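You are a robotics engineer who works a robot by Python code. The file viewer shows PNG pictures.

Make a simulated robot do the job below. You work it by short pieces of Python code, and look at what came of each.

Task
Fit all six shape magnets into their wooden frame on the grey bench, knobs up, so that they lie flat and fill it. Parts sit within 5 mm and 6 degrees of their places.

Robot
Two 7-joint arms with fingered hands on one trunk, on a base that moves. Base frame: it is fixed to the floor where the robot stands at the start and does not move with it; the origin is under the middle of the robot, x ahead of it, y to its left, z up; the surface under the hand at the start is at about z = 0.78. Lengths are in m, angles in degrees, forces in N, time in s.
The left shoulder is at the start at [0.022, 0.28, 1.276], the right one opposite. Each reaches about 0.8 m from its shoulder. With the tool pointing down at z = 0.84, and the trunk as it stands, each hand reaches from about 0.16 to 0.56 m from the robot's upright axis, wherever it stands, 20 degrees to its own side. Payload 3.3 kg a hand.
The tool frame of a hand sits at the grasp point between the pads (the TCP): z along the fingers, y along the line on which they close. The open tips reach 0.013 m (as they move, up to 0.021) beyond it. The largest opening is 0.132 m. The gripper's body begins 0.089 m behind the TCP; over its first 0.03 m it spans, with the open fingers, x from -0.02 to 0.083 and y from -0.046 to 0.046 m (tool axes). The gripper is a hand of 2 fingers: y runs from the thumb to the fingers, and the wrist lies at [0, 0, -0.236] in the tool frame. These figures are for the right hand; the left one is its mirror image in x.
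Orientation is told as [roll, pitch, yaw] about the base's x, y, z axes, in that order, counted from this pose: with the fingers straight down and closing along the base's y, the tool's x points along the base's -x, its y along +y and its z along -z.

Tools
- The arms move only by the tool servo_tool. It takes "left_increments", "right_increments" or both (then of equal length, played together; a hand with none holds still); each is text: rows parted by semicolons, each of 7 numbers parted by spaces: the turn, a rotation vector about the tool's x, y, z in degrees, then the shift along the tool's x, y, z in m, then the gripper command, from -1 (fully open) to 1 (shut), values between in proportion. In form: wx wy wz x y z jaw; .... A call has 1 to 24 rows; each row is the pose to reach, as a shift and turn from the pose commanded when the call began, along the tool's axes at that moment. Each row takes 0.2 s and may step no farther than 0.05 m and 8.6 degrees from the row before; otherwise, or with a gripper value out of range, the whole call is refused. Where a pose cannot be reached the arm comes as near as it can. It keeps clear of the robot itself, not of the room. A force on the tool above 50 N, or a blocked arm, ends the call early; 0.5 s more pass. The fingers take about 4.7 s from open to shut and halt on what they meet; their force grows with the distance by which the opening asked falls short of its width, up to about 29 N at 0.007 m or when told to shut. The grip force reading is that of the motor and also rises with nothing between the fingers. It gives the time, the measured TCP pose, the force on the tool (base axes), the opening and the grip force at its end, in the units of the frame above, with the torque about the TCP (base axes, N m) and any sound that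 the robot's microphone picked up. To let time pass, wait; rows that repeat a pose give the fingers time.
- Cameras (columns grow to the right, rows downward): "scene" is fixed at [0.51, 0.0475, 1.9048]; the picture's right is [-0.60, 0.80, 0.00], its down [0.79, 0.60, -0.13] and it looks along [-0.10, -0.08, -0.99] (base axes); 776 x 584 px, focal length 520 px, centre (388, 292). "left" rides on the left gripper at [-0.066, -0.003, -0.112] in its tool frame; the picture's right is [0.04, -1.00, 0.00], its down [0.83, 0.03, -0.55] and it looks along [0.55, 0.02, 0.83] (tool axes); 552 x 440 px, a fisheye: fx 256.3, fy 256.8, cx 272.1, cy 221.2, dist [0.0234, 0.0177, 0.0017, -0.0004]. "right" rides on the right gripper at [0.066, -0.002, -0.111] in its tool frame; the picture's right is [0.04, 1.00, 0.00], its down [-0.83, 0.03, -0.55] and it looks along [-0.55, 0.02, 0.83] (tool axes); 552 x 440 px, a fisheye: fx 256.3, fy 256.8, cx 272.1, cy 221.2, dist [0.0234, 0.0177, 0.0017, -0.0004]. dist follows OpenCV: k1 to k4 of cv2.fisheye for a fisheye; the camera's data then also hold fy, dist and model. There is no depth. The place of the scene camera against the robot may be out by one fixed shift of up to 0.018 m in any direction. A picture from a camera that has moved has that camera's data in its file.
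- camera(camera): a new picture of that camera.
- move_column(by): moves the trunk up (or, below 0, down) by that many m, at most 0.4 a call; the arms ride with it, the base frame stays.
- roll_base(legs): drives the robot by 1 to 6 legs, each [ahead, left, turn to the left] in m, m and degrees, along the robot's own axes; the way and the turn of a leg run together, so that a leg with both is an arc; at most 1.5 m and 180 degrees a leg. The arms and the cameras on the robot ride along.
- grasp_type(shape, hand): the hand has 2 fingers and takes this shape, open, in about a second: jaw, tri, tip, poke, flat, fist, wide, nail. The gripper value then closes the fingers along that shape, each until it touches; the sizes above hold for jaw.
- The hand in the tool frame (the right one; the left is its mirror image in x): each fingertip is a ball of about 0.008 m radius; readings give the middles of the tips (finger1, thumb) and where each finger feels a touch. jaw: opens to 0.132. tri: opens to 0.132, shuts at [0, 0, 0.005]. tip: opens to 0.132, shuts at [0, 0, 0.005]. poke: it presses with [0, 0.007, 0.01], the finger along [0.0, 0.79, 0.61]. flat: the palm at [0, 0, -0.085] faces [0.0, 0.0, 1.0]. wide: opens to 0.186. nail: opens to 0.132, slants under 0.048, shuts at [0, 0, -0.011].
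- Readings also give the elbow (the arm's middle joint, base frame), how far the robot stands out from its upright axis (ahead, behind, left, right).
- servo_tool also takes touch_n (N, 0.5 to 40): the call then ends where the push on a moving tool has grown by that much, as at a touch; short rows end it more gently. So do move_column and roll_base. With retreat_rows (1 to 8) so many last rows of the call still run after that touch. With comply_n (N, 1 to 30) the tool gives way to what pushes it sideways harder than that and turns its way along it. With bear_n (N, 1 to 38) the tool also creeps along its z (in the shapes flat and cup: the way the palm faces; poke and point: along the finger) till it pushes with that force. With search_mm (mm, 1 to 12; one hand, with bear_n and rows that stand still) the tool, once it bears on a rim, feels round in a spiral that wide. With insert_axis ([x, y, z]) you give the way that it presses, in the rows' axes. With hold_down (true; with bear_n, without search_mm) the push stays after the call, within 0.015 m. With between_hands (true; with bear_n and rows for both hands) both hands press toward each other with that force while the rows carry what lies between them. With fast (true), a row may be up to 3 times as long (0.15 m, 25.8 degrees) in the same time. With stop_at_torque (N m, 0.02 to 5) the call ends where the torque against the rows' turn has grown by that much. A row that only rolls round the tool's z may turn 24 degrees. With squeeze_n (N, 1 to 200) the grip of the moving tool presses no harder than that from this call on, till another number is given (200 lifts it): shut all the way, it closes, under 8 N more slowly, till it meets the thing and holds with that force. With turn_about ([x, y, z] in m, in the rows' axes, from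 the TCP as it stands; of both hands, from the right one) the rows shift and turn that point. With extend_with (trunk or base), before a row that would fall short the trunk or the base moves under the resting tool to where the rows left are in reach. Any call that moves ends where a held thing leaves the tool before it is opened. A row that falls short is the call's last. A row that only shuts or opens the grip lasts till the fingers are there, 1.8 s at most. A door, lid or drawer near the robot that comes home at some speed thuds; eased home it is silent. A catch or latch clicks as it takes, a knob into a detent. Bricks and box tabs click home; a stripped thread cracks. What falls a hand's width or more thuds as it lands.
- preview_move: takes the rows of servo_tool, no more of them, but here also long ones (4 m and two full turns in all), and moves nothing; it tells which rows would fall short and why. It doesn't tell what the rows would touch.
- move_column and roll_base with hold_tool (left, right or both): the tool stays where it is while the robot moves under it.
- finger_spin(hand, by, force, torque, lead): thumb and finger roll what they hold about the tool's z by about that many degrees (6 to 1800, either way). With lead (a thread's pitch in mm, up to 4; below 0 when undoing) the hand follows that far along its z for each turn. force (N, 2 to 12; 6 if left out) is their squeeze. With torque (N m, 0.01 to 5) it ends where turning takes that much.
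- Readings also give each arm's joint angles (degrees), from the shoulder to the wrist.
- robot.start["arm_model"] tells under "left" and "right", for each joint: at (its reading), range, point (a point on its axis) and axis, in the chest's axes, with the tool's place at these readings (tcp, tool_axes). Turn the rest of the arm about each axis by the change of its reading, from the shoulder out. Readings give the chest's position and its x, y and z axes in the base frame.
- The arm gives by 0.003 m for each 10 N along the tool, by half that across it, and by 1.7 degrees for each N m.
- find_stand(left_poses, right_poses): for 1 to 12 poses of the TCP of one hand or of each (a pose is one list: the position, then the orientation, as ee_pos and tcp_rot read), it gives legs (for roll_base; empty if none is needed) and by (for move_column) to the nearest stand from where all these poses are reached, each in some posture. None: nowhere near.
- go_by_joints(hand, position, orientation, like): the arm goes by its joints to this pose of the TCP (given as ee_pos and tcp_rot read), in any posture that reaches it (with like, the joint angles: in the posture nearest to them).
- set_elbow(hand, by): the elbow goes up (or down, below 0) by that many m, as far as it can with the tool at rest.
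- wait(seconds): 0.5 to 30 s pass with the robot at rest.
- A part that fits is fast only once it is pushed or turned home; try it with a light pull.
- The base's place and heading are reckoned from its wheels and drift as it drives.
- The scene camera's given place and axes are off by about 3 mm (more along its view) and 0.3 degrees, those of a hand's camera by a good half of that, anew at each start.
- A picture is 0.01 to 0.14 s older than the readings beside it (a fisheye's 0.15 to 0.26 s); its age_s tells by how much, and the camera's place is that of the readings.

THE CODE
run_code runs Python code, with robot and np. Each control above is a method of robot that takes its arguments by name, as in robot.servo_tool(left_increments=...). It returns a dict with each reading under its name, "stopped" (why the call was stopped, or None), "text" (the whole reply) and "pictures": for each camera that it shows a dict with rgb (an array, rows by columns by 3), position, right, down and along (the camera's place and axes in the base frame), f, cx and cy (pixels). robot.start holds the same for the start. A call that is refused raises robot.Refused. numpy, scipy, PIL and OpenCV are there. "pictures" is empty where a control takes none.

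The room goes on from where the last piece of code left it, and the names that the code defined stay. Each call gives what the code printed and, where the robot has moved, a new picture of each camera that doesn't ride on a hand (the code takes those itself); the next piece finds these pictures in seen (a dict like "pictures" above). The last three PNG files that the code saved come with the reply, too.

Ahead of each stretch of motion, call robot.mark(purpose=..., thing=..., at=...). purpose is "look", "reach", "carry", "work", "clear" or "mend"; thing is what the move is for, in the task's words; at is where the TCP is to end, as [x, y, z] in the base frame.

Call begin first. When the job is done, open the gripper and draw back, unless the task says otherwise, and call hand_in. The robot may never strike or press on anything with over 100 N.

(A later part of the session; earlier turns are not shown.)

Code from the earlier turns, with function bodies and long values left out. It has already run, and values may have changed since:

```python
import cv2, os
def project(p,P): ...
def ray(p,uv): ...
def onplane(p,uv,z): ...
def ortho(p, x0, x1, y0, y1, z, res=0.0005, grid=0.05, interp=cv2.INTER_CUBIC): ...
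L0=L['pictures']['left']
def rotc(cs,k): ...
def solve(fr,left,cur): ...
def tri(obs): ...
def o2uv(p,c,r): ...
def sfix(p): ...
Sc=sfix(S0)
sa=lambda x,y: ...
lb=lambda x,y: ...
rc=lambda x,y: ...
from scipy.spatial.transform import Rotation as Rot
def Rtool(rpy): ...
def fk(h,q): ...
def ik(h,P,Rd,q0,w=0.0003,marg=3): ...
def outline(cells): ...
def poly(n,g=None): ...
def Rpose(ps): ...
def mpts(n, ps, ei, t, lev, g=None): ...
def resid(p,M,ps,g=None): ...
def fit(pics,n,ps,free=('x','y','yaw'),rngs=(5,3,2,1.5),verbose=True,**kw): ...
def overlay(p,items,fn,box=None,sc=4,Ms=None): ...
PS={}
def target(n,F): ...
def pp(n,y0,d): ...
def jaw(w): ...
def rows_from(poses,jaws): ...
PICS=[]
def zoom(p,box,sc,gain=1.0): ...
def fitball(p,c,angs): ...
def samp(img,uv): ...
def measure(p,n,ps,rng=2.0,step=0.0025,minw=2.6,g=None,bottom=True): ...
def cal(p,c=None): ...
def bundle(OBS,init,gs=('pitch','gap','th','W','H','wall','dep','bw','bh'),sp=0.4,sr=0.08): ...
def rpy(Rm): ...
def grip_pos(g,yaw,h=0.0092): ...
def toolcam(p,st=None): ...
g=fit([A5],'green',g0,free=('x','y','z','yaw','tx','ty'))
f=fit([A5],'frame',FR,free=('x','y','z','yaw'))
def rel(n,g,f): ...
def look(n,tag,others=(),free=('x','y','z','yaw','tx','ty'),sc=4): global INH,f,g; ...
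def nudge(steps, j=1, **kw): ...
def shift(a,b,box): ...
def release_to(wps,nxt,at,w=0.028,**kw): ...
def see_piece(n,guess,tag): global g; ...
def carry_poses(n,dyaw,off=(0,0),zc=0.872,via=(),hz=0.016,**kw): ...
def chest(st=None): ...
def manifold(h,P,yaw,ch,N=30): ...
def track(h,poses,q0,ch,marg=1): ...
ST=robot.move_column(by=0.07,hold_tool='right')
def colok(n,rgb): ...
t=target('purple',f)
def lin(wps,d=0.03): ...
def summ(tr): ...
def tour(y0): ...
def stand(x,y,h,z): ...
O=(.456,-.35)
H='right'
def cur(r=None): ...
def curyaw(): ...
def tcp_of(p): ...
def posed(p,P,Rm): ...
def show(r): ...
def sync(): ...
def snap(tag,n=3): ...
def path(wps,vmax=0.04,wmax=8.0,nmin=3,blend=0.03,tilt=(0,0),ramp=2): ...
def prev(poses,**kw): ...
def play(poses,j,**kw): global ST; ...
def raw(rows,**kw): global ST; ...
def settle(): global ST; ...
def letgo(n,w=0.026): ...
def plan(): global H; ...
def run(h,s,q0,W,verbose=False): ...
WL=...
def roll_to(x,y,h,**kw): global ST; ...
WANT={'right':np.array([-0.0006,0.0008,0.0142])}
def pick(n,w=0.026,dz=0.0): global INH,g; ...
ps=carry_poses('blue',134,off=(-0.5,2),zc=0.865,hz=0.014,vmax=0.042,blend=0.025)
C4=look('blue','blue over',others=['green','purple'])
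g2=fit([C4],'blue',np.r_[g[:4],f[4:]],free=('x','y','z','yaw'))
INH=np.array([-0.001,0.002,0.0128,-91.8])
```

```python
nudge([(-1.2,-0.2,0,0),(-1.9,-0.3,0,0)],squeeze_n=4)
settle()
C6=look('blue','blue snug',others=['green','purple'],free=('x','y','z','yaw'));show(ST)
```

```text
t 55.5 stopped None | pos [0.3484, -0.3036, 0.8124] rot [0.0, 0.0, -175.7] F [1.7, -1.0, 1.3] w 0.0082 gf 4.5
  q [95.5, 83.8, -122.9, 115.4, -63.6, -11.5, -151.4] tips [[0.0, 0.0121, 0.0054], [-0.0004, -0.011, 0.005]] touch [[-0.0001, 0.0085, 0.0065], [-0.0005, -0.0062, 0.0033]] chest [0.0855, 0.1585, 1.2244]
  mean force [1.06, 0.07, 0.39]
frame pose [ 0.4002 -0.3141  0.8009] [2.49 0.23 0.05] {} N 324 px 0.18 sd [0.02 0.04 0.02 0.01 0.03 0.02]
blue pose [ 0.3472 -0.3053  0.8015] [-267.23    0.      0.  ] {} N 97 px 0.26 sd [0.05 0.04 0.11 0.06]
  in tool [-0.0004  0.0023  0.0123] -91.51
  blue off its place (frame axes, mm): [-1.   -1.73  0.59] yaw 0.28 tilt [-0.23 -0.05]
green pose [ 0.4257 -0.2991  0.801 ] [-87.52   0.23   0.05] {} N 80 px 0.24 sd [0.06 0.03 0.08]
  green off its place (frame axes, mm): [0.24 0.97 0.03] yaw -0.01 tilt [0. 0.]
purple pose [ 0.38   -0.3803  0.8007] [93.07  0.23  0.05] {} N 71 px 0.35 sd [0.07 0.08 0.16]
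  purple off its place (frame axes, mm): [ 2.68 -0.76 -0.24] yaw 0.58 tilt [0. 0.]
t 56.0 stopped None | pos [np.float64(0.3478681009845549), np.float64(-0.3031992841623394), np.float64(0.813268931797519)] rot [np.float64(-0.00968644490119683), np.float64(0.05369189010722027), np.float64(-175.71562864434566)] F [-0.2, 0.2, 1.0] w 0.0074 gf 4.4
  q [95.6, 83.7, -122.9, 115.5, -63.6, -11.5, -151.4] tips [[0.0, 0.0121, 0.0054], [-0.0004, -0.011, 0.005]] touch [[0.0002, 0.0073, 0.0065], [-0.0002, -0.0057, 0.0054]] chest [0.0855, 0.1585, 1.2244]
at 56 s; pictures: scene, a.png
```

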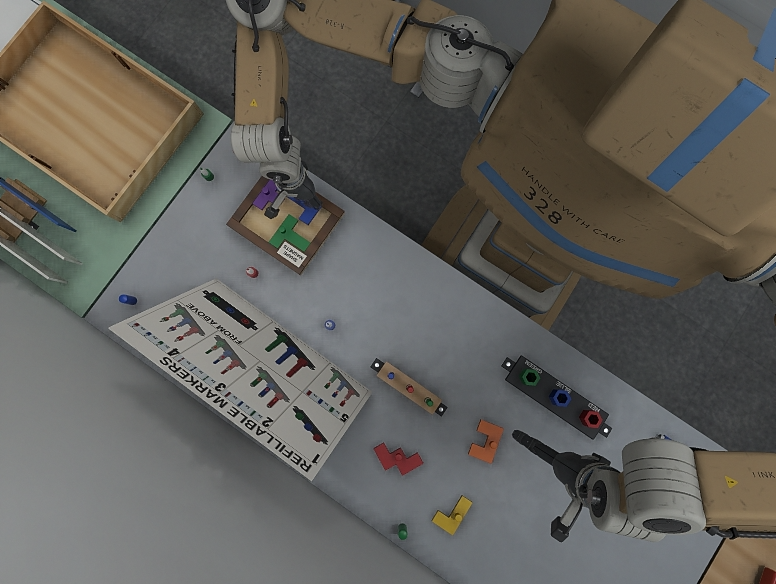

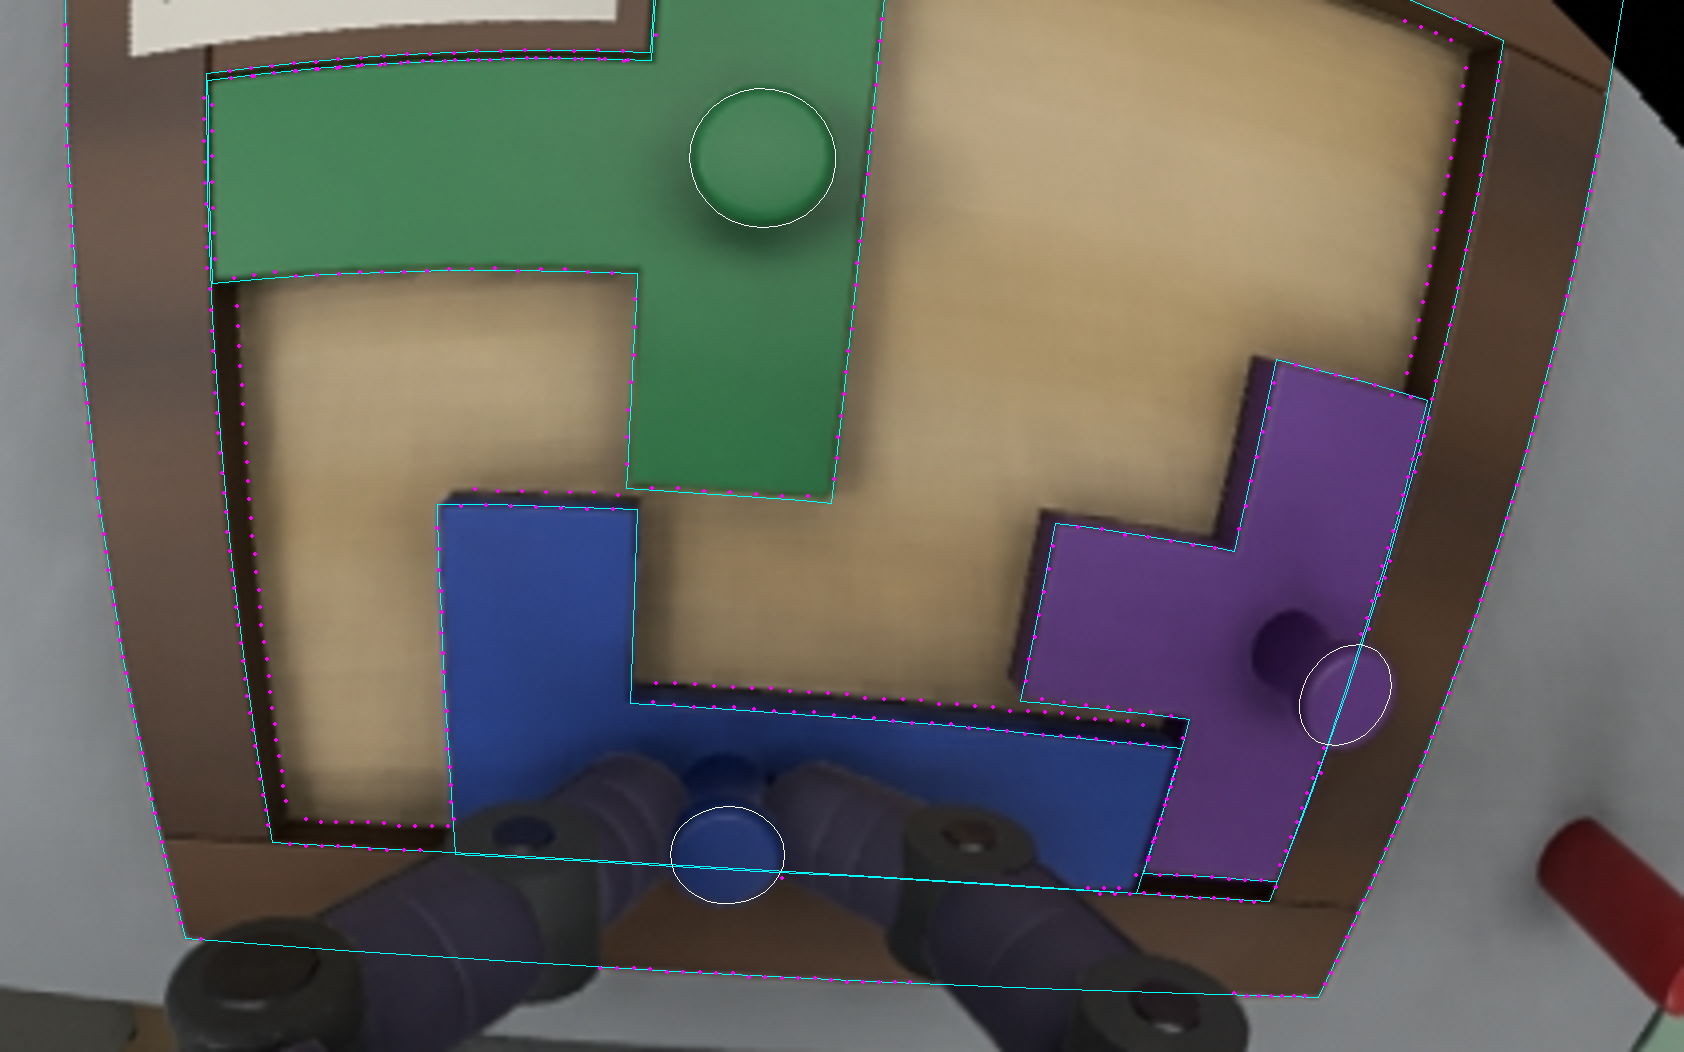

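```python
def letgo(n,d=(0,0,0.6),w=0.026):
    p0,Rm=cur();robot.mark(purpose='clear',thing=n+' shape magnet',at=[float(p0[0]),float(p0[1]),0.85])
    v=Rm.T@Rot.from_euler('z',f[3],degrees=True).as_matrix()@np.array(d)*1e-3
    raw(([[0,0,0,*v,1]] if any(d) else [])+[[0,0,0,*v,jaw(w)]]);sync();assert ST[H+'_gripper_width']>0.019
letgo('blue',(0,1.0,0.5))
C7=look(None,'blue released',others=['green','purple','blue'])
```

```text
t 57.2 stopped None | pos [0.3472, -0.3026, 0.815] rot [0.0, -0.1, -175.7] F [0.0, 0.2, 0.0] w 0.0262 gf 0.1
  q [95.6, 83.7, -122.9, 115.7, -63.8, -11.5, -151.0] tips [[-0.0001, 0.0221, 0.0055], [-0.0006, -0.0222, 0.0051]] touch None chest [0.0854, 0.1584, 1.2244]
frame pose [ 0.4002 -0.3127  0.8015] [2.44 0.28 0.16] {} N 316 px 0.16 sd [0.02 0.04 0.02 0.01 0.03 0.02]
green pose [ 0.4257 -0.2978  0.8015] [-87.5    0.28   0.16] {} N 80 px 0.2 sd [0.04 0.02 0.06]
  green off its place (frame axes, mm): [ 0.29  0.87 -0.  ] yaw 0.06 tilt [0. 0.]
purple pose [ 0.3799 -0.3789  0.8012] [92.64  0.28  0.16] {} N 71 px 0.49 sd [0.11 0.1  0.25]
  purple off its place (frame axes, mm): [ 2.66 -0.8  -0.25] yaw 0.21 tilt [0. 0.]
blue pose [ 0.347  -0.3024  0.8017] [92.67  0.28  0.16] {} N 64 px 0.28 sd [0.05 0.06 0.09]
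  blue off its place (frame axes, mm): [-1.2  -0.35  0.19] yaw 0.23 tilt [0. 0.]
at 57 s; pictures: scene, a.png
```

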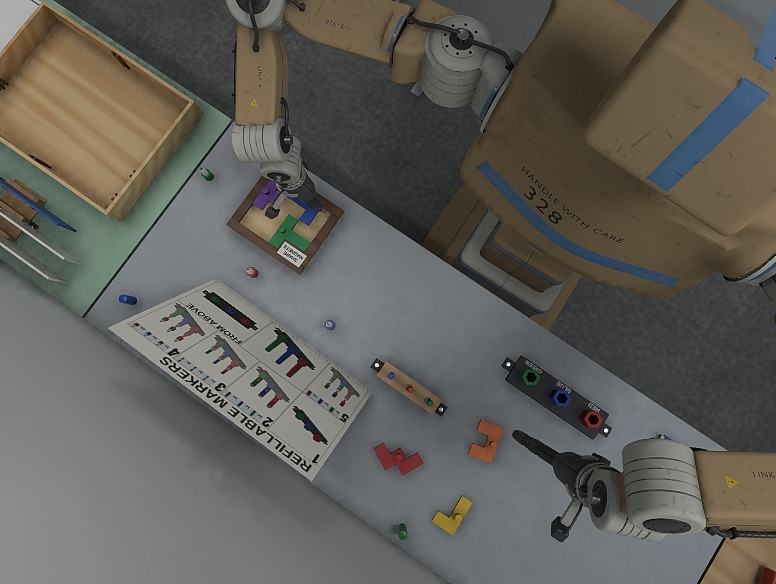

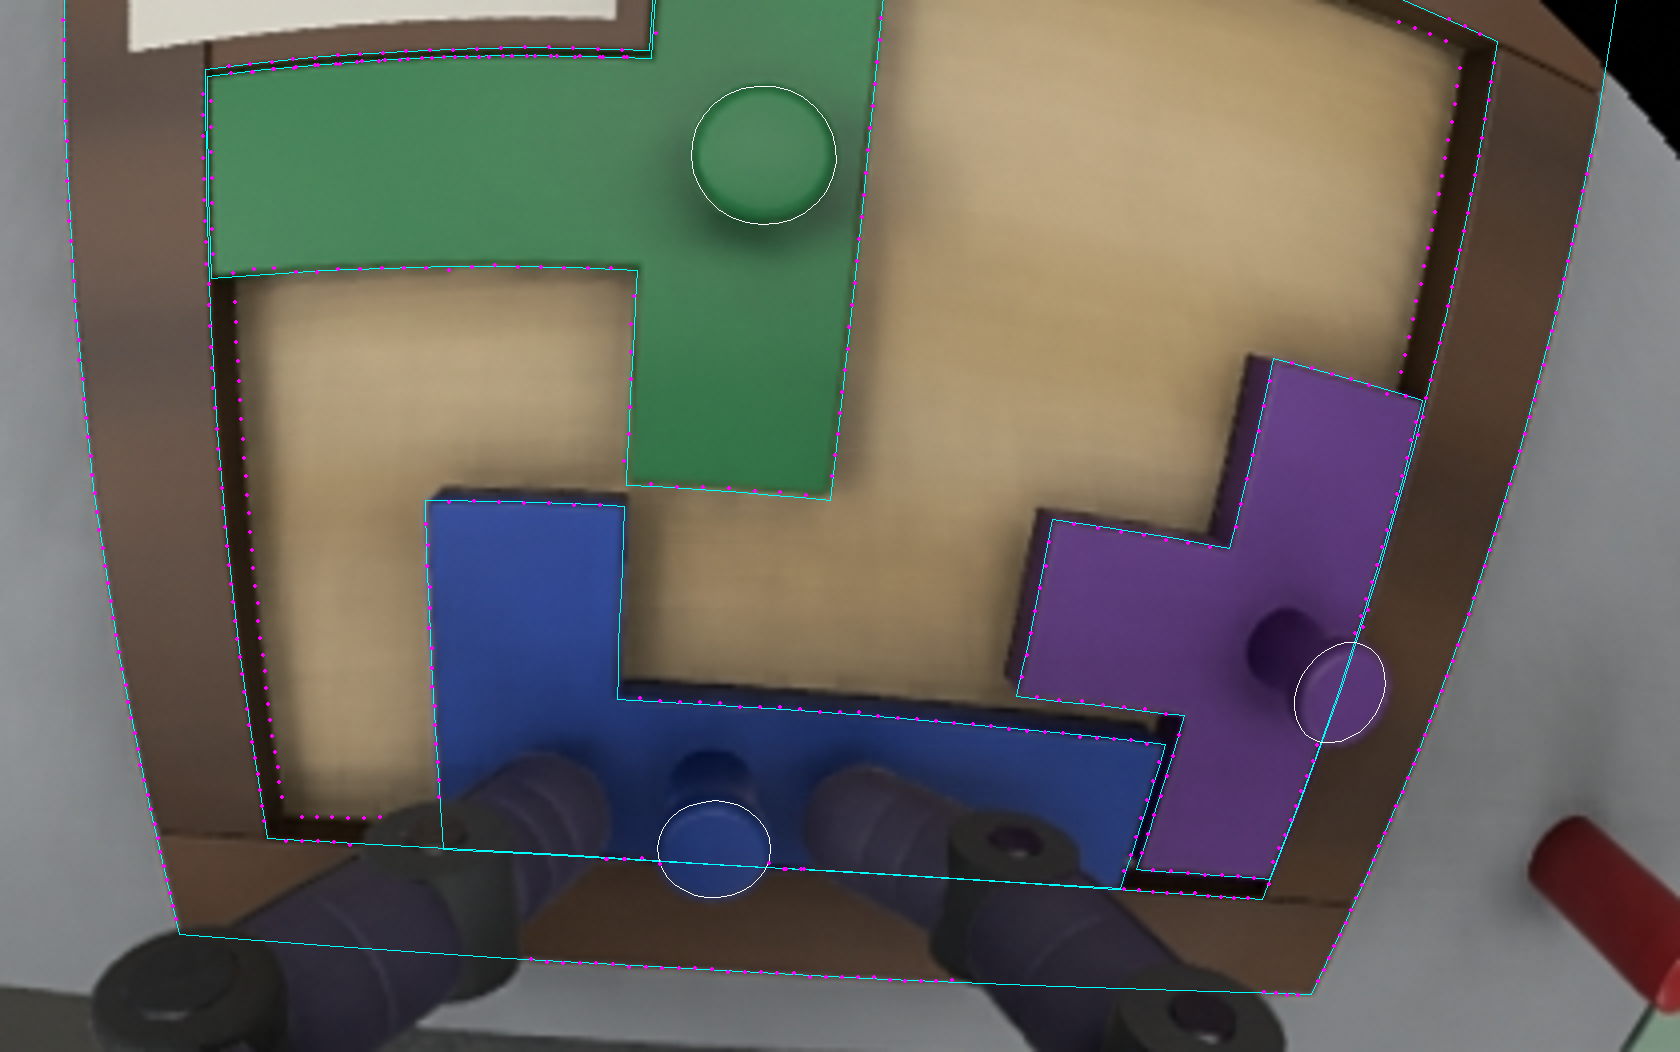

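```python
FR=np.r_[f[:4],0,0]
Rf=Rpose(FR);kn=np.array([0.3799,-0.3789,0.8012]);yw=178
tip=np.array([-0.0006,0.0228,0.0053])
a=kn+Rf@np.array([0.020,0.001,0.011])-Rtool([0,0,yw])@tip
b=kn+Rf@np.array([0.014-0.0052,0.001,0.011])-Rtool([0,0,yw])@tip
p0=cur()[0];y0=curyaw()
ps=path([(p0[0],p0[1],0.846,y0),(a[0],a[1],0.846,yw),(*a,yw)],vmax=0.02,blend=0.012)
ps+=[(a+(b-a)*u,Rtool([0,0,yw])) for u in (0.4,0.75,1.0)]
robot.mark(purpose='mend',thing='purple shape magnet',at=[float(v) for v in b])
play(ps,jaw(0.026));settle()
C8=look(None,'purple pushed',others=['green','purple','blue'])
```

```text
12 rows: ['every row is in reach']
t 60.1 stopped None | pos [0.3921, -0.3533, 0.8186] rot [0.0, 0.0, 178.2] F [1.5, 0.2, 0.8] w 0.0258 gf 0.1
  q [94.2, 80.8, -118.7, 98.3, -64.3, -3.3, -157.7] tips [[-0.0002, 0.0205, 0.0045], [-0.0006, -0.0222, 0.0051]] touch [[-0.0057, 0.0274, 0.0045], None] chest [0.0859, 0.1583, 1.2244]
  mean force [1.34, 0.56, 0.24]
frame pose [ 0.4012 -0.3139  0.8025] [2.52 0.06 0.09] {} N 392 px 0.19 sd [0.02 0.03 0.02 0.01 0.03 0.03]
green pose [ 0.427  -0.2985  0.8024] [-87.57   0.06   0.09] {} N 81 px 0.37 sd [0.1  0.05 0.11]
  green off its place (frame axes, mm): [ 0.61  1.3  -0.02] yaw -0.09 tilt [0. 0.]
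purple pose [ 0.3771 -0.38    0.8024] [92.42  0.06  0.09] {} N 51 px 0.49 sd [0.16 0.1  0.23]
  purple off its place (frame axes, mm): [-1.17 -0.52 -0.04] yaw -0.10 tilt [0. 0.]
blue pose [ 0.348  -0.3033  0.8026] [92.6   0.06  0.09] {} N 66 px 0.42 sd [0.1  0.1  0.17]
  blue off its place (frame axes, mm): [-1.08  0.01  0.09] yaw 0.08 tilt [0. 0.]
at 61 s; pictures: scene, a.png
```

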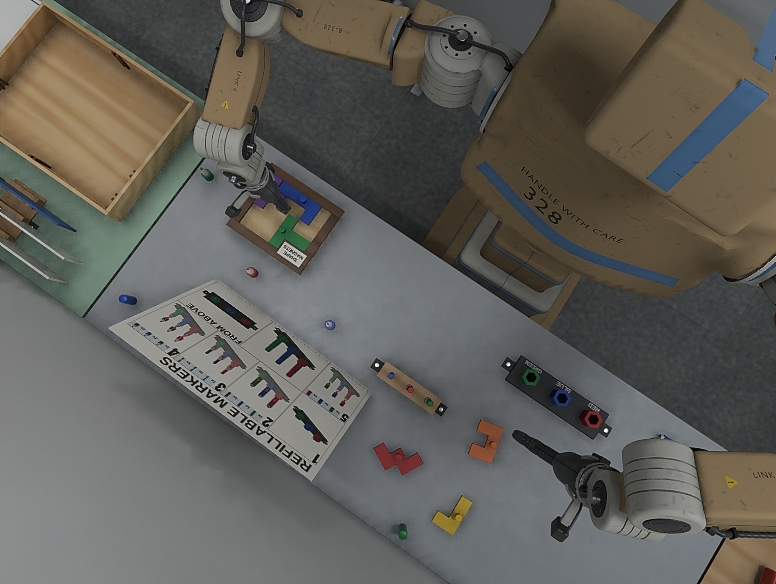

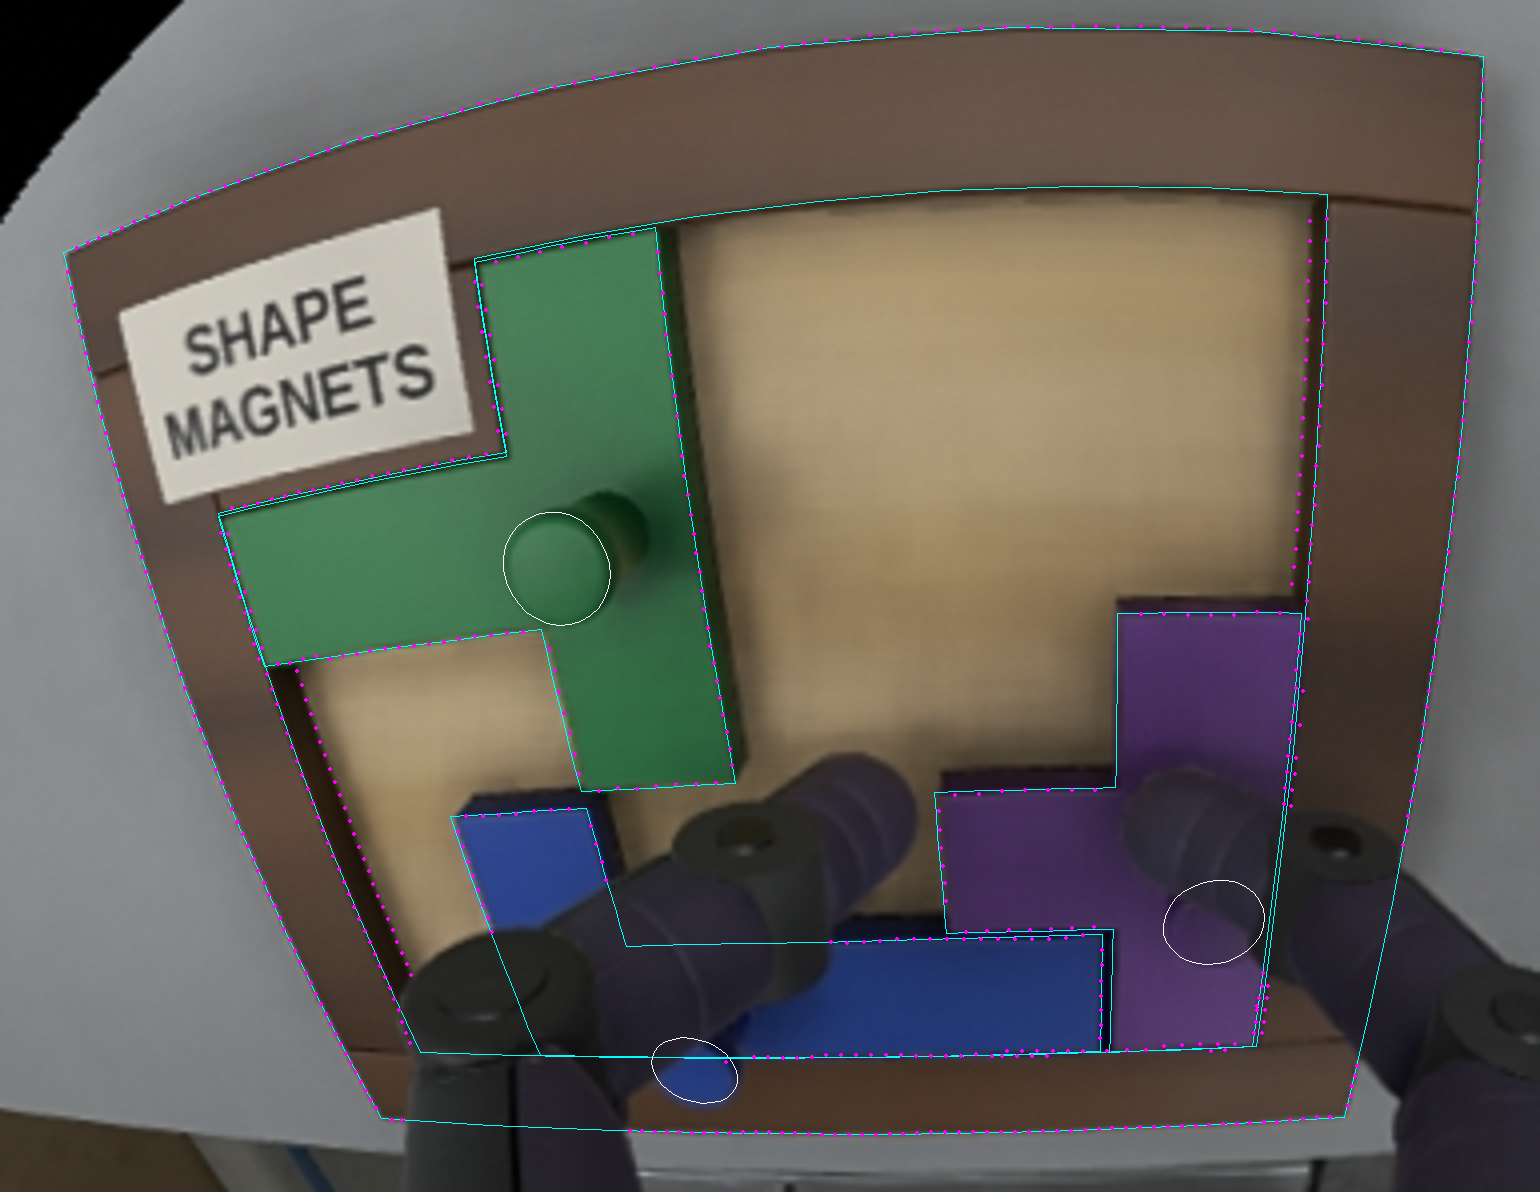

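```python
FR=np.r_[f[:4],0,0]
p0=cur()[0];y0=curyaw()
ps=path([(p0[0]+0.008,p0[1]+0.003,p0[2]+0.003,y0),(p0[0]+0.012,p0[1]+0.004,0.86,y0),(0.43,-0.29,0.935,y0-12)],vmax=0.025,blend=[0.004,0.015])
robot.mark(purpose='clear',thing='purple shape magnet',at=[0.43,-0.29,0.935])
play(ps,jaw(0.026))
C9=look(None,'three in',others=['green','purple','blue'])
H='left';sync()
robot.mark(purpose='reach',thing='orange shape magnet',at=[0.522,0.329,0.804])
ps=path([(0.522,0.329,0.835,195)],wmax=8.45,ramp=1)
play(ps,jaw(0.026));settle()
D1=see_piece('orange',[0.522,0.329,0.790,15.5],'orange hover')
t=D1['st']['left_fingertips'];print(t,fitball(D1,t[0],np.arange(-90,70,6)),fitball(D1,t[1],np.arange(110,270,6)))
print(ST['left_tcp_rot'],ST['text'])
```

```text
8 rows: ['every row is in reach']
t 62.7 stopped None | pos [0.4301, -0.2918, 0.9347] rot [0.1, 0.0, 166.3] F [-0.6, -0.8, 0.5] w 0.0259 gf 0.1
  q [120.8, 71.8, -123.5, 107.9, -82.4, 6.7, -128.3] tips [[-0.0002, 0.0205, 0.0045], [-0.0006, -0.0222, 0.0051]] touch None chest [0.0862, 0.1576, 1.2228]
frame pose [ 0.4016 -0.3125  0.8035] [ 2.49  0.2  -0.39] {} N 238 px 0.18 sd [0.05 0.06 0.06 0.03 0.08 0.05]
green pose [ 0.4278 -0.2978  0.8037] [-87.7    0.2   -0.39] {} N 74 px 0.2 sd [0.08 0.04 0.1 ]
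  green off its place (frame axes, mm): [0.98 0.73 0.21] yaw -0.20 tilt [0. 0.]
purple pose [ 0.3784 -0.3786  0.8031] [92.49  0.2  -0.39] {} N 48 px 0.21 sd [0.11 0.07 0.15]
  purple off its place (frame axes, mm): [-0.27 -0.44 -0.38] yaw 0.00 tilt [0. 0.]
blue pose [ 0.3487 -0.302   0.8032] [92.06  0.2  -0.39] {} N 61 px 0.18 sd [0.06 0.06 0.09]
  blue off its place (frame axes, mm): [-0.84 -0.11 -0.31] yaw -0.43 tilt [0. 0.]
24 rows: ['left hand would fall short: row 23, 24 (row 23: joint 3, 7 at its end (1 is at the shoulder); short by 0.004 m and 96.0 degrees; another posture of the arm reaches the last pose; with extend_with the robot looks for a place from which the rows are in reach)']
Traceback (most recent call last):
  File "code46", line 11, in <module>
    play(ps,jaw(0.026));settle()
    ~~~~^^^^^^^^^^^^^^^
  File "code36", line 51, in play
    assert prev(poses,**{k:v for k,v in kw.items() if k.endswith('increments')})
           ~~~~^^^^^^^^^^^^^^^^^^^^^^^^^^^^^^^^^^^^^^^^^^^^^^^^^^^^^^^^^^^^^^^^^
AssertionError
at 63 s; pictures: scene, a.png
```

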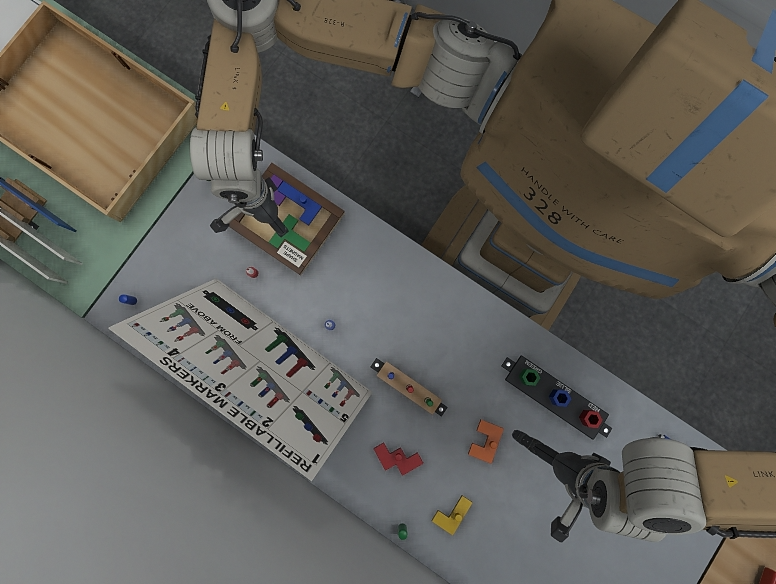

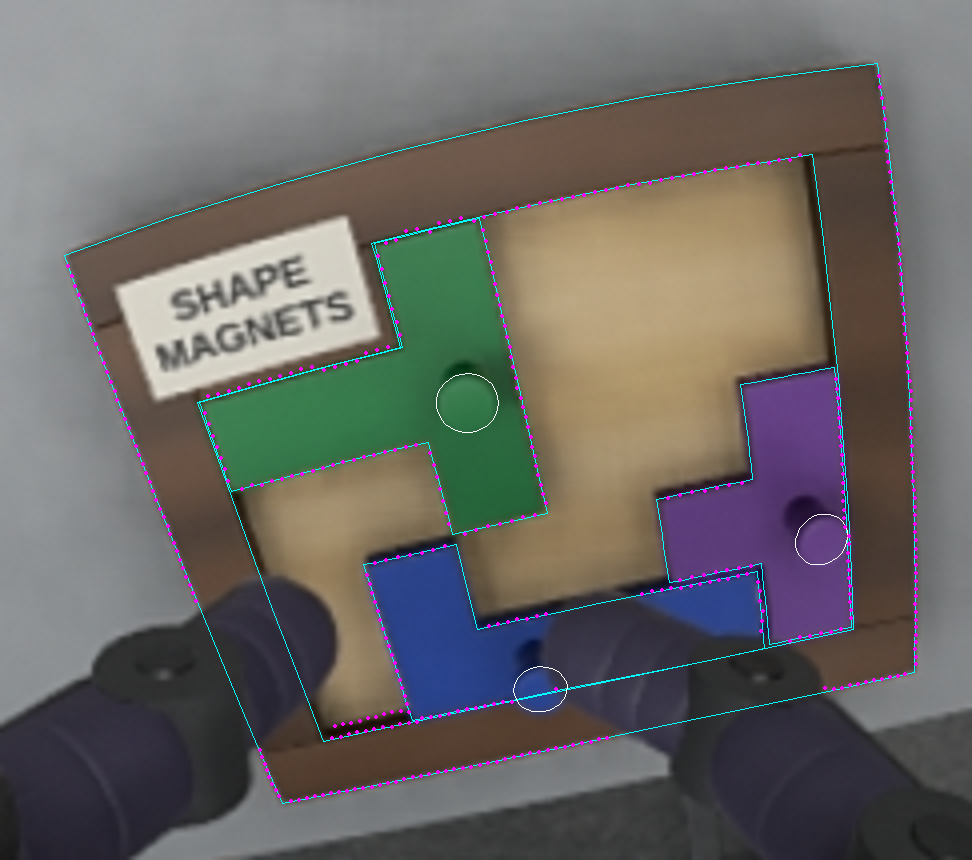

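```python
def rows_from(poses,jaws):
    P0,R0_=cur();out=[];wl=np.zeros(3)
    for (P,Rm),j in zip(poses,jaws):
        w=Rot.from_matrix(R0_.T@Rm).as_rotvec(degrees=True);d=R0_.T@(P-P0)
        if np.linalg.norm(w-wl)>200:w=w*(1-360/np.linalg.norm(w))
        wl=w;out.append('%.3f %.3f %.3f %.5f %.5f %.5f %.4f'%(*w,*d,j))
    return ';'.join(out)
play(ps,jaw(0.026));settle()
D1=see_piece('orange',[0.522,0.329,0.790,15.5],'orange hover')
t=D1['st']['left_fingertips'];print(t,fitball(D1,t[0],np.arange(-90,70,6)),fitball(D1,t[1],np.arange(110,270,6)))
print(ST['left_tcp_rot'],ST['text'])
```

```text
24 rows: ['every row is in reach']
t 68.4 stopped None | pos [0.5217, 0.3303, 0.8358] rot [0.3, 0.0, -164.8] F [-0.7, -0.3, 0.0] w 0.0254 gf 0.0
  q [89.3, 5.5, -110.3, 63.4, -70.2, 7.4, 70.8] tips [[0.0, 0.0204, 0.0051], [0.0, -0.0203, 0.0051]] touch None chest [0.0848, 0.1572, 1.2243]
  mean force [0.08, -0.02, 0.18]
orange pose [0.5216 0.3289 0.7881] [15.36  0.    0.  ] {} N 62 px 0.18 sd [0.09 0.03 0.17 0.06]
  in tool [-0.0006  0.0008  0.0472] 180.17
[[0.0, 0.0204, 0.0051], [0.0, -0.0203, 0.0051]] (array([-0.0002,  0.021 ,  0.0076]), np.float64(0.89)) (array([ 0.0001, -0.0215,  0.0085]), np.float64(0.08))
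[np.float64(0.39477215566568685), np.float64(-0.057867598166547206), np.float64(-164.81021436377983)] time: 68.9
left_ee_pos: [0.5216, 0.3301, 0.8357]
left_tcp_rot: [0.3, 0.0, -164.8]
left_wrist_force: [-0.3, 0.2, -0.9]
left_mean force: [0.08, -0.02, 0.18]
left_moment: [0.02, 0.03, 0.0]
left_gripper_width: 0.0254
left_grip_force: 0.1
left_shape: jaw
left_fingertips: [[0.0, 0.0204, 0.0051], [0.0, -0.0203, 0.0051]]
left_joint angles: [89.3, 5.5, -110.4, 63.4, -70.3, 7.4, 70.7]
left_elbow: [0.3714, 0.4598, 1.2053]
right_ee_pos: [0.4301, -0.2917, 0.9348]
right_tcp_rot: [0.1, 0.0, 166.3]
right_wrist_force: [-0.7, 0.0, -0.4]
right_mean force: [-0.12, -0.33, -0.21]
right_moment: [0.02, 0.0, 0.01]
right_gripper_width: 0.0259
right_grip_force: 0.0
right_shape: jaw
right_fingertips: [[-0.0002, 0.0205, 0.0045], [-0.0006, -0.0222, 0.0051]]
right_joint angles: [120.6, 71.9, -123.5, 108.0, -82.2, 6.6, -128.3]
right_elbow: [0.2461, -0.3811, 1.2691]
trunk travel left (down, up): [-0.506, 0.254]
robot x, y, heading: [0.0767, 0.1604, 4.1]
stands out: [0.502, 0.301, 0.353, 0.621]
chest position: [0.0848, 0.1572, 1.2243]
chest axes: [[0.9973, 0.0698, -0.0222], [-0.0697, 0.9976, 0.0018], [0.0223, -0.0002, 0.9998]]
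at 69 s; pictures: scene, a.png, b.png
```

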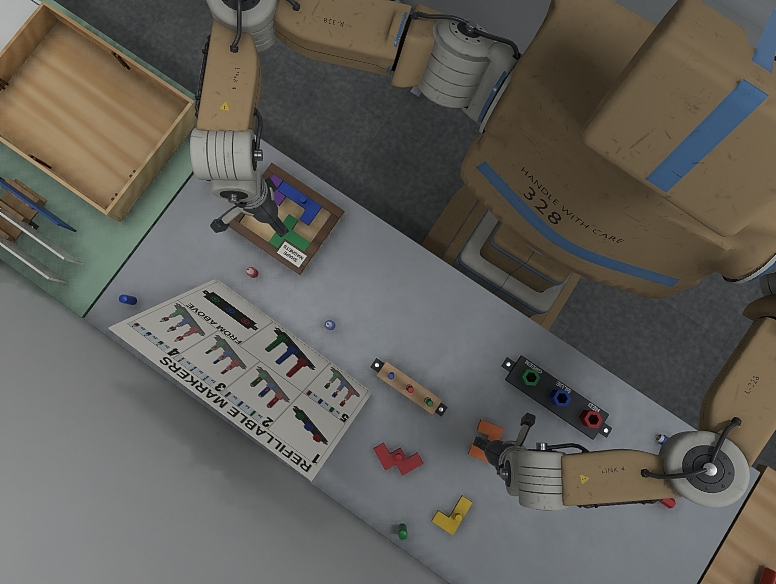

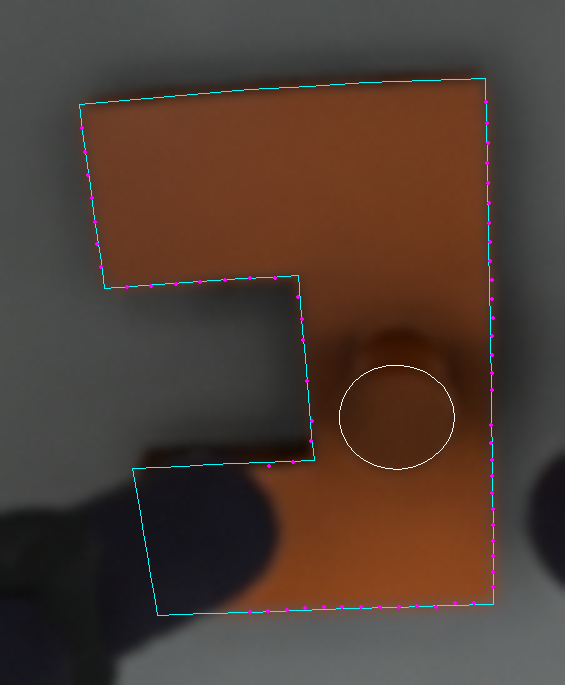

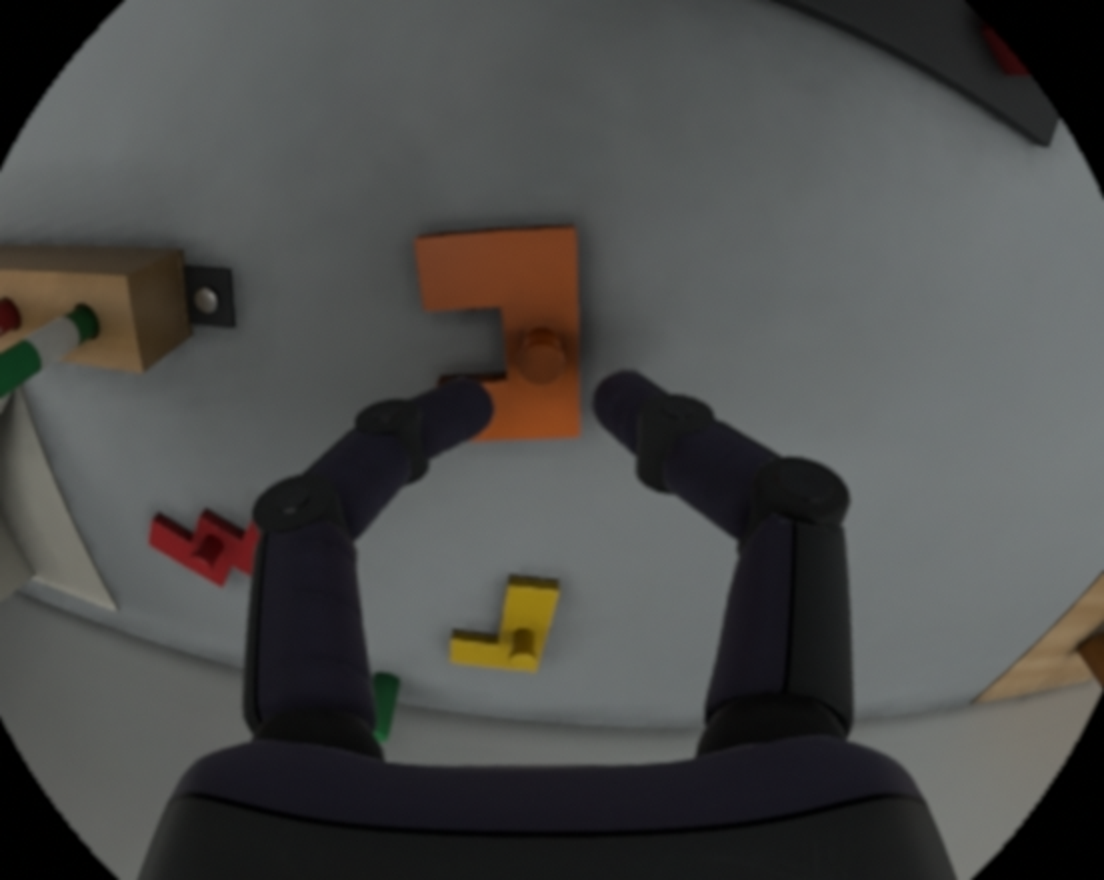

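```python
def snap(tag,n=3):
    ps=[robot.camera(camera=H)['pictures'][H] for i in range(n if H=='right' else 6)]
    p=dict(ps[-1]);a=np.mean([q['rgb'] for q in ps],0).astype(np.float32)
    if H=='left':a=(a+1.3*(a-cv2.GaussianBlur(a,(0,0),1.3)))*1.15
    p['rgb']=np.clip(a,0,255).round().astype(np.uint8);p['tag']=tag;p['hand']=H;p['st']={k:v for k,v in ST.items() if k!='pictures'}
    PICS.append(p);return p
WANT['left']=np.array([0.0,0.0,0.0148])
D1=see_piece('orange',[0.522,0.329,0.790,15.5],'orange hover');go=g
PS['yellow']=fit([D1],'yellow',[0.681,0.358,g[2],4]);PS['red']=fit([D1],'red',[0.66,0.19,g[2],-24])
pick('orange')
print('banner',onplane(L0,np.array([210,261.]),0.05),onplane(L0,np.array([290,257.]),0.05),onplane(L0,np.array([248,231.]),0.01),onplane(Sc,np.array([412,97.]),0.01),onplane(Sc,np.array([382,25.]),0.05))
```

```text
orange pose [0.5215 0.3289 0.788 ] [15.37  0.    0.  ] {} N 51 px 0.2 sd [0.12 0.04 0.22 0.08]
  in tool [-0.0006  0.0008  0.0472] 180.18
yellow pose [0.679  0.3546 0.788 ] [3.55 0.   0.  ] {} N 79 px 0.29 sd [0.17 0.08 0.18]
red pose [0.6569 0.1889 0.788 ] [-23.86   0.     0.  ] {} N 66 px 0.2 sd [0.09 0.08 0.16]
5 rows: ['every row is in reach']
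t 70.7 stopped None | pos [0.5223, 0.3281, 0.8042] rot [0.3, -0.1, -164.8] F [-0.6, 0.0, -0.6] w 0.0254 gf 0.1
  q [85.4, 3.5, -112.2, 58.4, -67.2, 6.7, 68.6] tips [[0.0, 0.0204, 0.0051], [0.0, -0.0203, 0.0051]] touch None chest [0.0848, 0.1571, 1.2242]
orange pose [0.5225 0.3285 0.7859] [15.44  0.    0.  ] {} N 94 px 0.27 sd [0.06 0.05 0.15 0.1 ]
  off [ 0.7 -0.4  3.5]
t 72.2 stopped None | pos [0.5216, 0.3284, 0.8015] rot [0.5, 0.0, -164.8] F [0.6, -0.9, 0.9] w 0.0108 gf 14.4
  q [85.0, 3.5, -112.3, 58.2, -66.8, 6.6, 68.4] tips [[-0.0002, 0.0166, 0.0053], [0.0008, -0.0088, 0.004]] touch [[0.0013, 0.0147, 0.0139], [0.0004, -0.005, 0.0063]] chest [0.0847, 0.157, 1.2243]
orange pose [0.5233 0.3279 0.7891] [14.68  0.    0.  ] {} N 82 px 0.29 sd [0.07 0.05 0.17 0.11]
  INH [  0.0004   0.0021   0.0133 179.4994]
banner [-0.5855744   0.60968686  0.05      ] [-0.56604852  0.10739039  0.05      ] [-0.3897678   0.35095855  0.01      ] [-0.3450751  -0.47812245  0.01      ] [-0.49321556 -0.73541141  0.05      ]
at 72 s; pictures: scene, b.png, a.png
```

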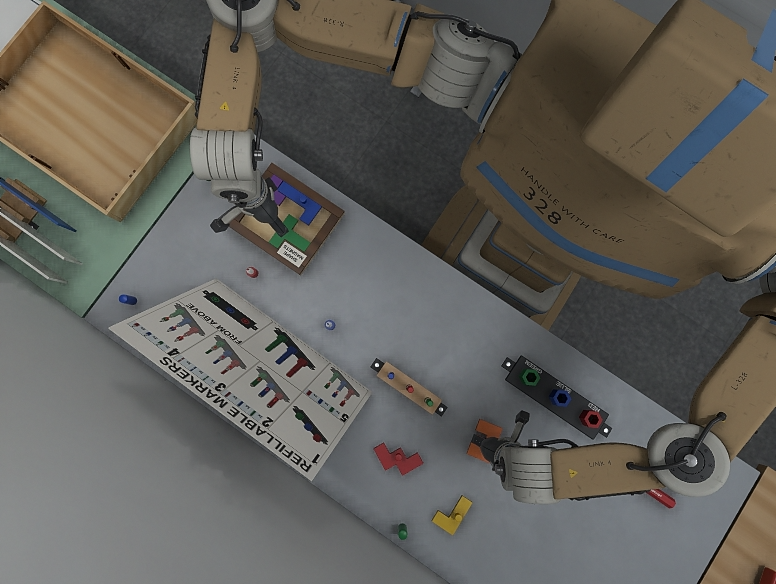

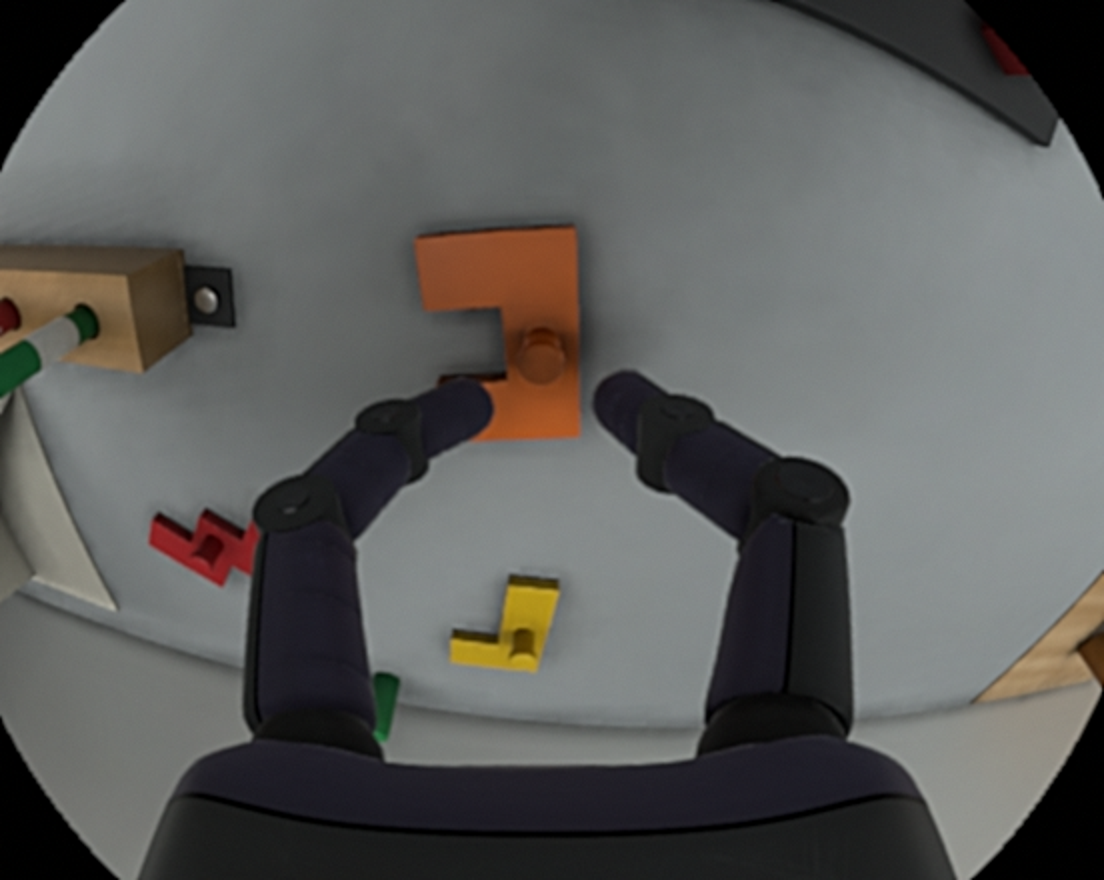

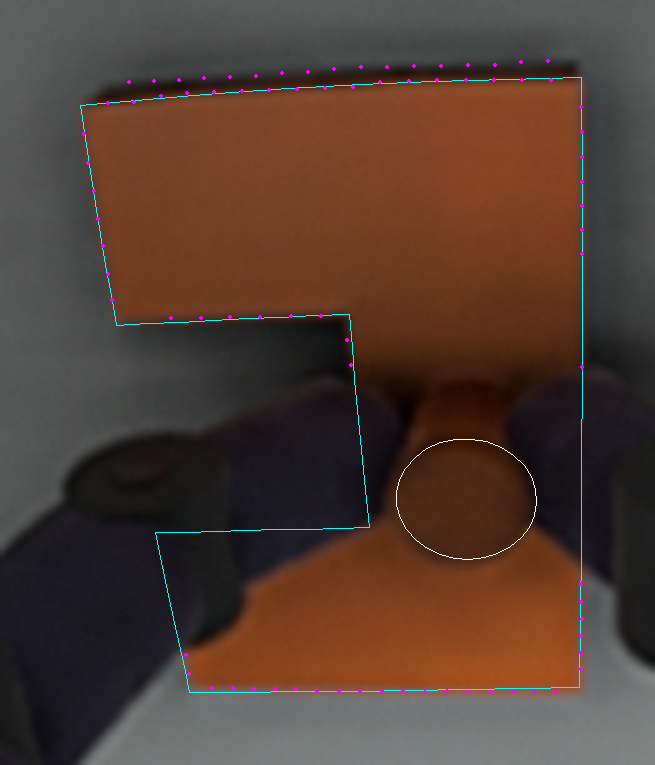

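```python
robot.mark(purpose='mend',thing='orange shape magnet',at=[0.522,0.328,0.8035])
raw([[0,0,0,0,0,0,jaw(0.02)],[0,0,0,0,0.0006,-0.0018,jaw(0.02)],[0,0,0,0,0.0006,-0.0018,1]],squeeze_n=12);sync()
def inhand(n):
    global g,INH
    p=snap(n+' gripped');g=fit([p],n,g,free=('x','y','z','yaw'));P,Rm=tcp_of(p);INH=np.r_[Rm.T@(g[:3]-P),g[3]-rpy(Rm)[2]];print('  INH',INH.round(4))
    overlay(p,[(n,g)],'a.png',sc=5,Ms=fit.Ms)
inhand('orange')
```

```text
t 74.3 stopped None | pos [0.5211, 0.3287, 0.8042] rot [0.3, -0.1, -164.9] F [0.3, 0.0, 0.9] w 0.0097 gf 11.7
  q [85.2, 3.5, -112.1, 58.6, -67.2, 6.5, 68.7] tips [[-0.0004, 0.0109, 0.005], [0.0003, -0.0116, 0.0045]] touch [[0.0015, 0.0059, 0.0022], [0.001, -0.0067, 0.0027]] chest [0.0849, 0.1571, 1.2242]
orange pose [0.5219 0.3293 0.7897] [14.18  0.    0.  ] {} N 82 px 0.3 sd [0.08 0.07 0.19 0.14]
  INH [  0.0015  -0.0006   0.0144 178.9532]
at 74 s; pictures: scene, a.png
```

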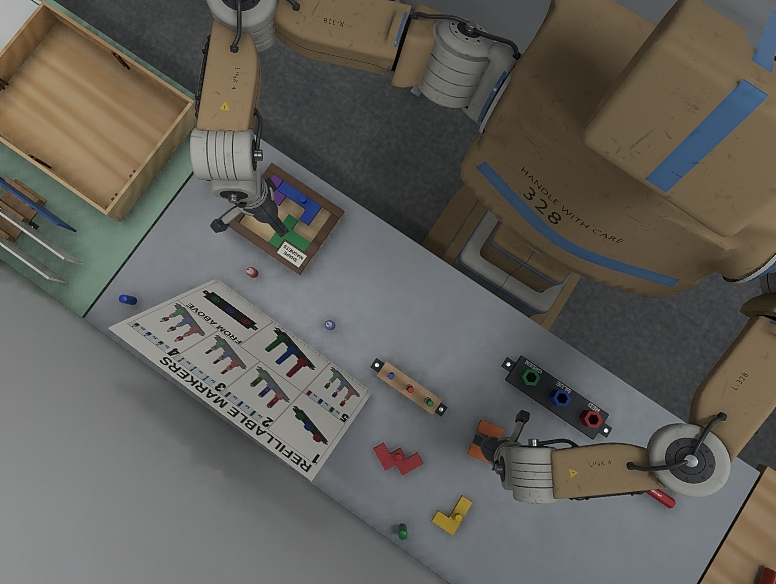

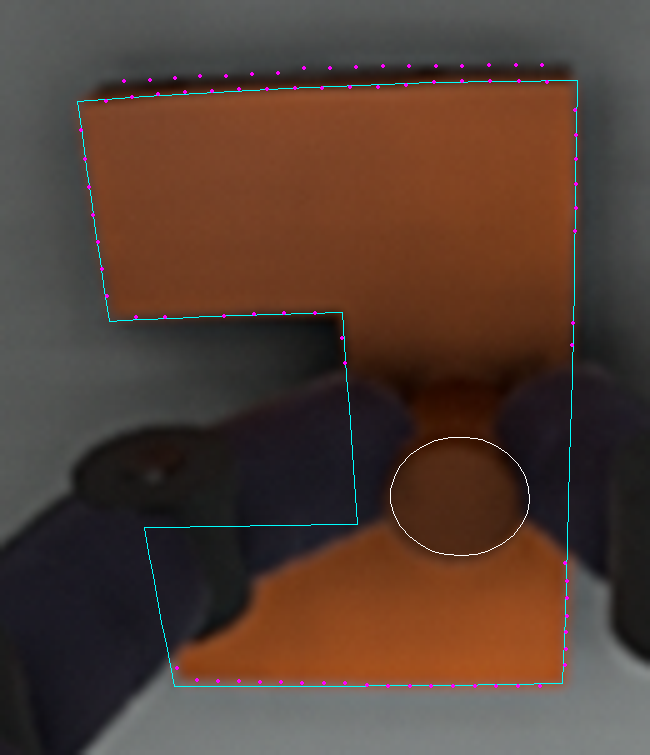

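```python
for s in ((0.15,-0.225,-30),(0.15,-0.15,-30),(0.15,-0.15,-15),(0.15,-0.225,0)):
    c,C=stand(*s,1.2235);W=lambda x,y:[float(v) for v in (c+C@[x,y,0])[:2]]+[0.85,0,0,float(s[2])]
    print(s,robot.find_stand(left_poses=[W(0.51,0.28),W(0.43,0.56),W(0.43,0.02)],right_poses=[W(0.51,-0.28)])['text'].replace('\n',' '))
p0=cur()[0];y0=curyaw()
ps=path([(p0[0],p0[1],0.90,y0),(0.434,0.2,0.925,125)],vmax=0.035,blend=0.04);prev(ps)
# the same arm poses as needed at the next stand, previewed here in the chest's frame
def here(wps,s):
    c2,C2=stand(*s,1.2242);x,y,h=ST['robot x, y, heading'];c1,C1=stand(x,y,h,1.2242)
    return [(*(c1+C1@C2.T@(np.array(w[:3])-c2)),w[3]+h-s[2]) for w in wps]
for s in ((0.135,-0.19,-28),(0.13,-0.2,-28)):
    W=here([(*O,.925,92)]+WL,s);prev([(np.array(w[:3]),Rtool([0,0,w[3]])) for w in W])
```

```text
(0.15, -0.225, -30) legs: None by: None
(0.15, -0.15, -30) legs: [[0.075, -0.375, 0.0], [0.0, 0.0, -30.0]] by: -0.2
(0.15, -0.15, -15) legs: [[0.075, -0.375, 0.0], [0.0, 0.0, -15.0]] by: -0.2
(0.15, -0.225, 0) legs: [[0.075, -0.375, 0.0], [0.0, 0.0, -15.0]] by: -0.2
13 rows: ['every row is in reach']
19 rows: ['every row is in reach']
19 rows: ['every row is in reach']
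at 74 s; pictures: scene
```

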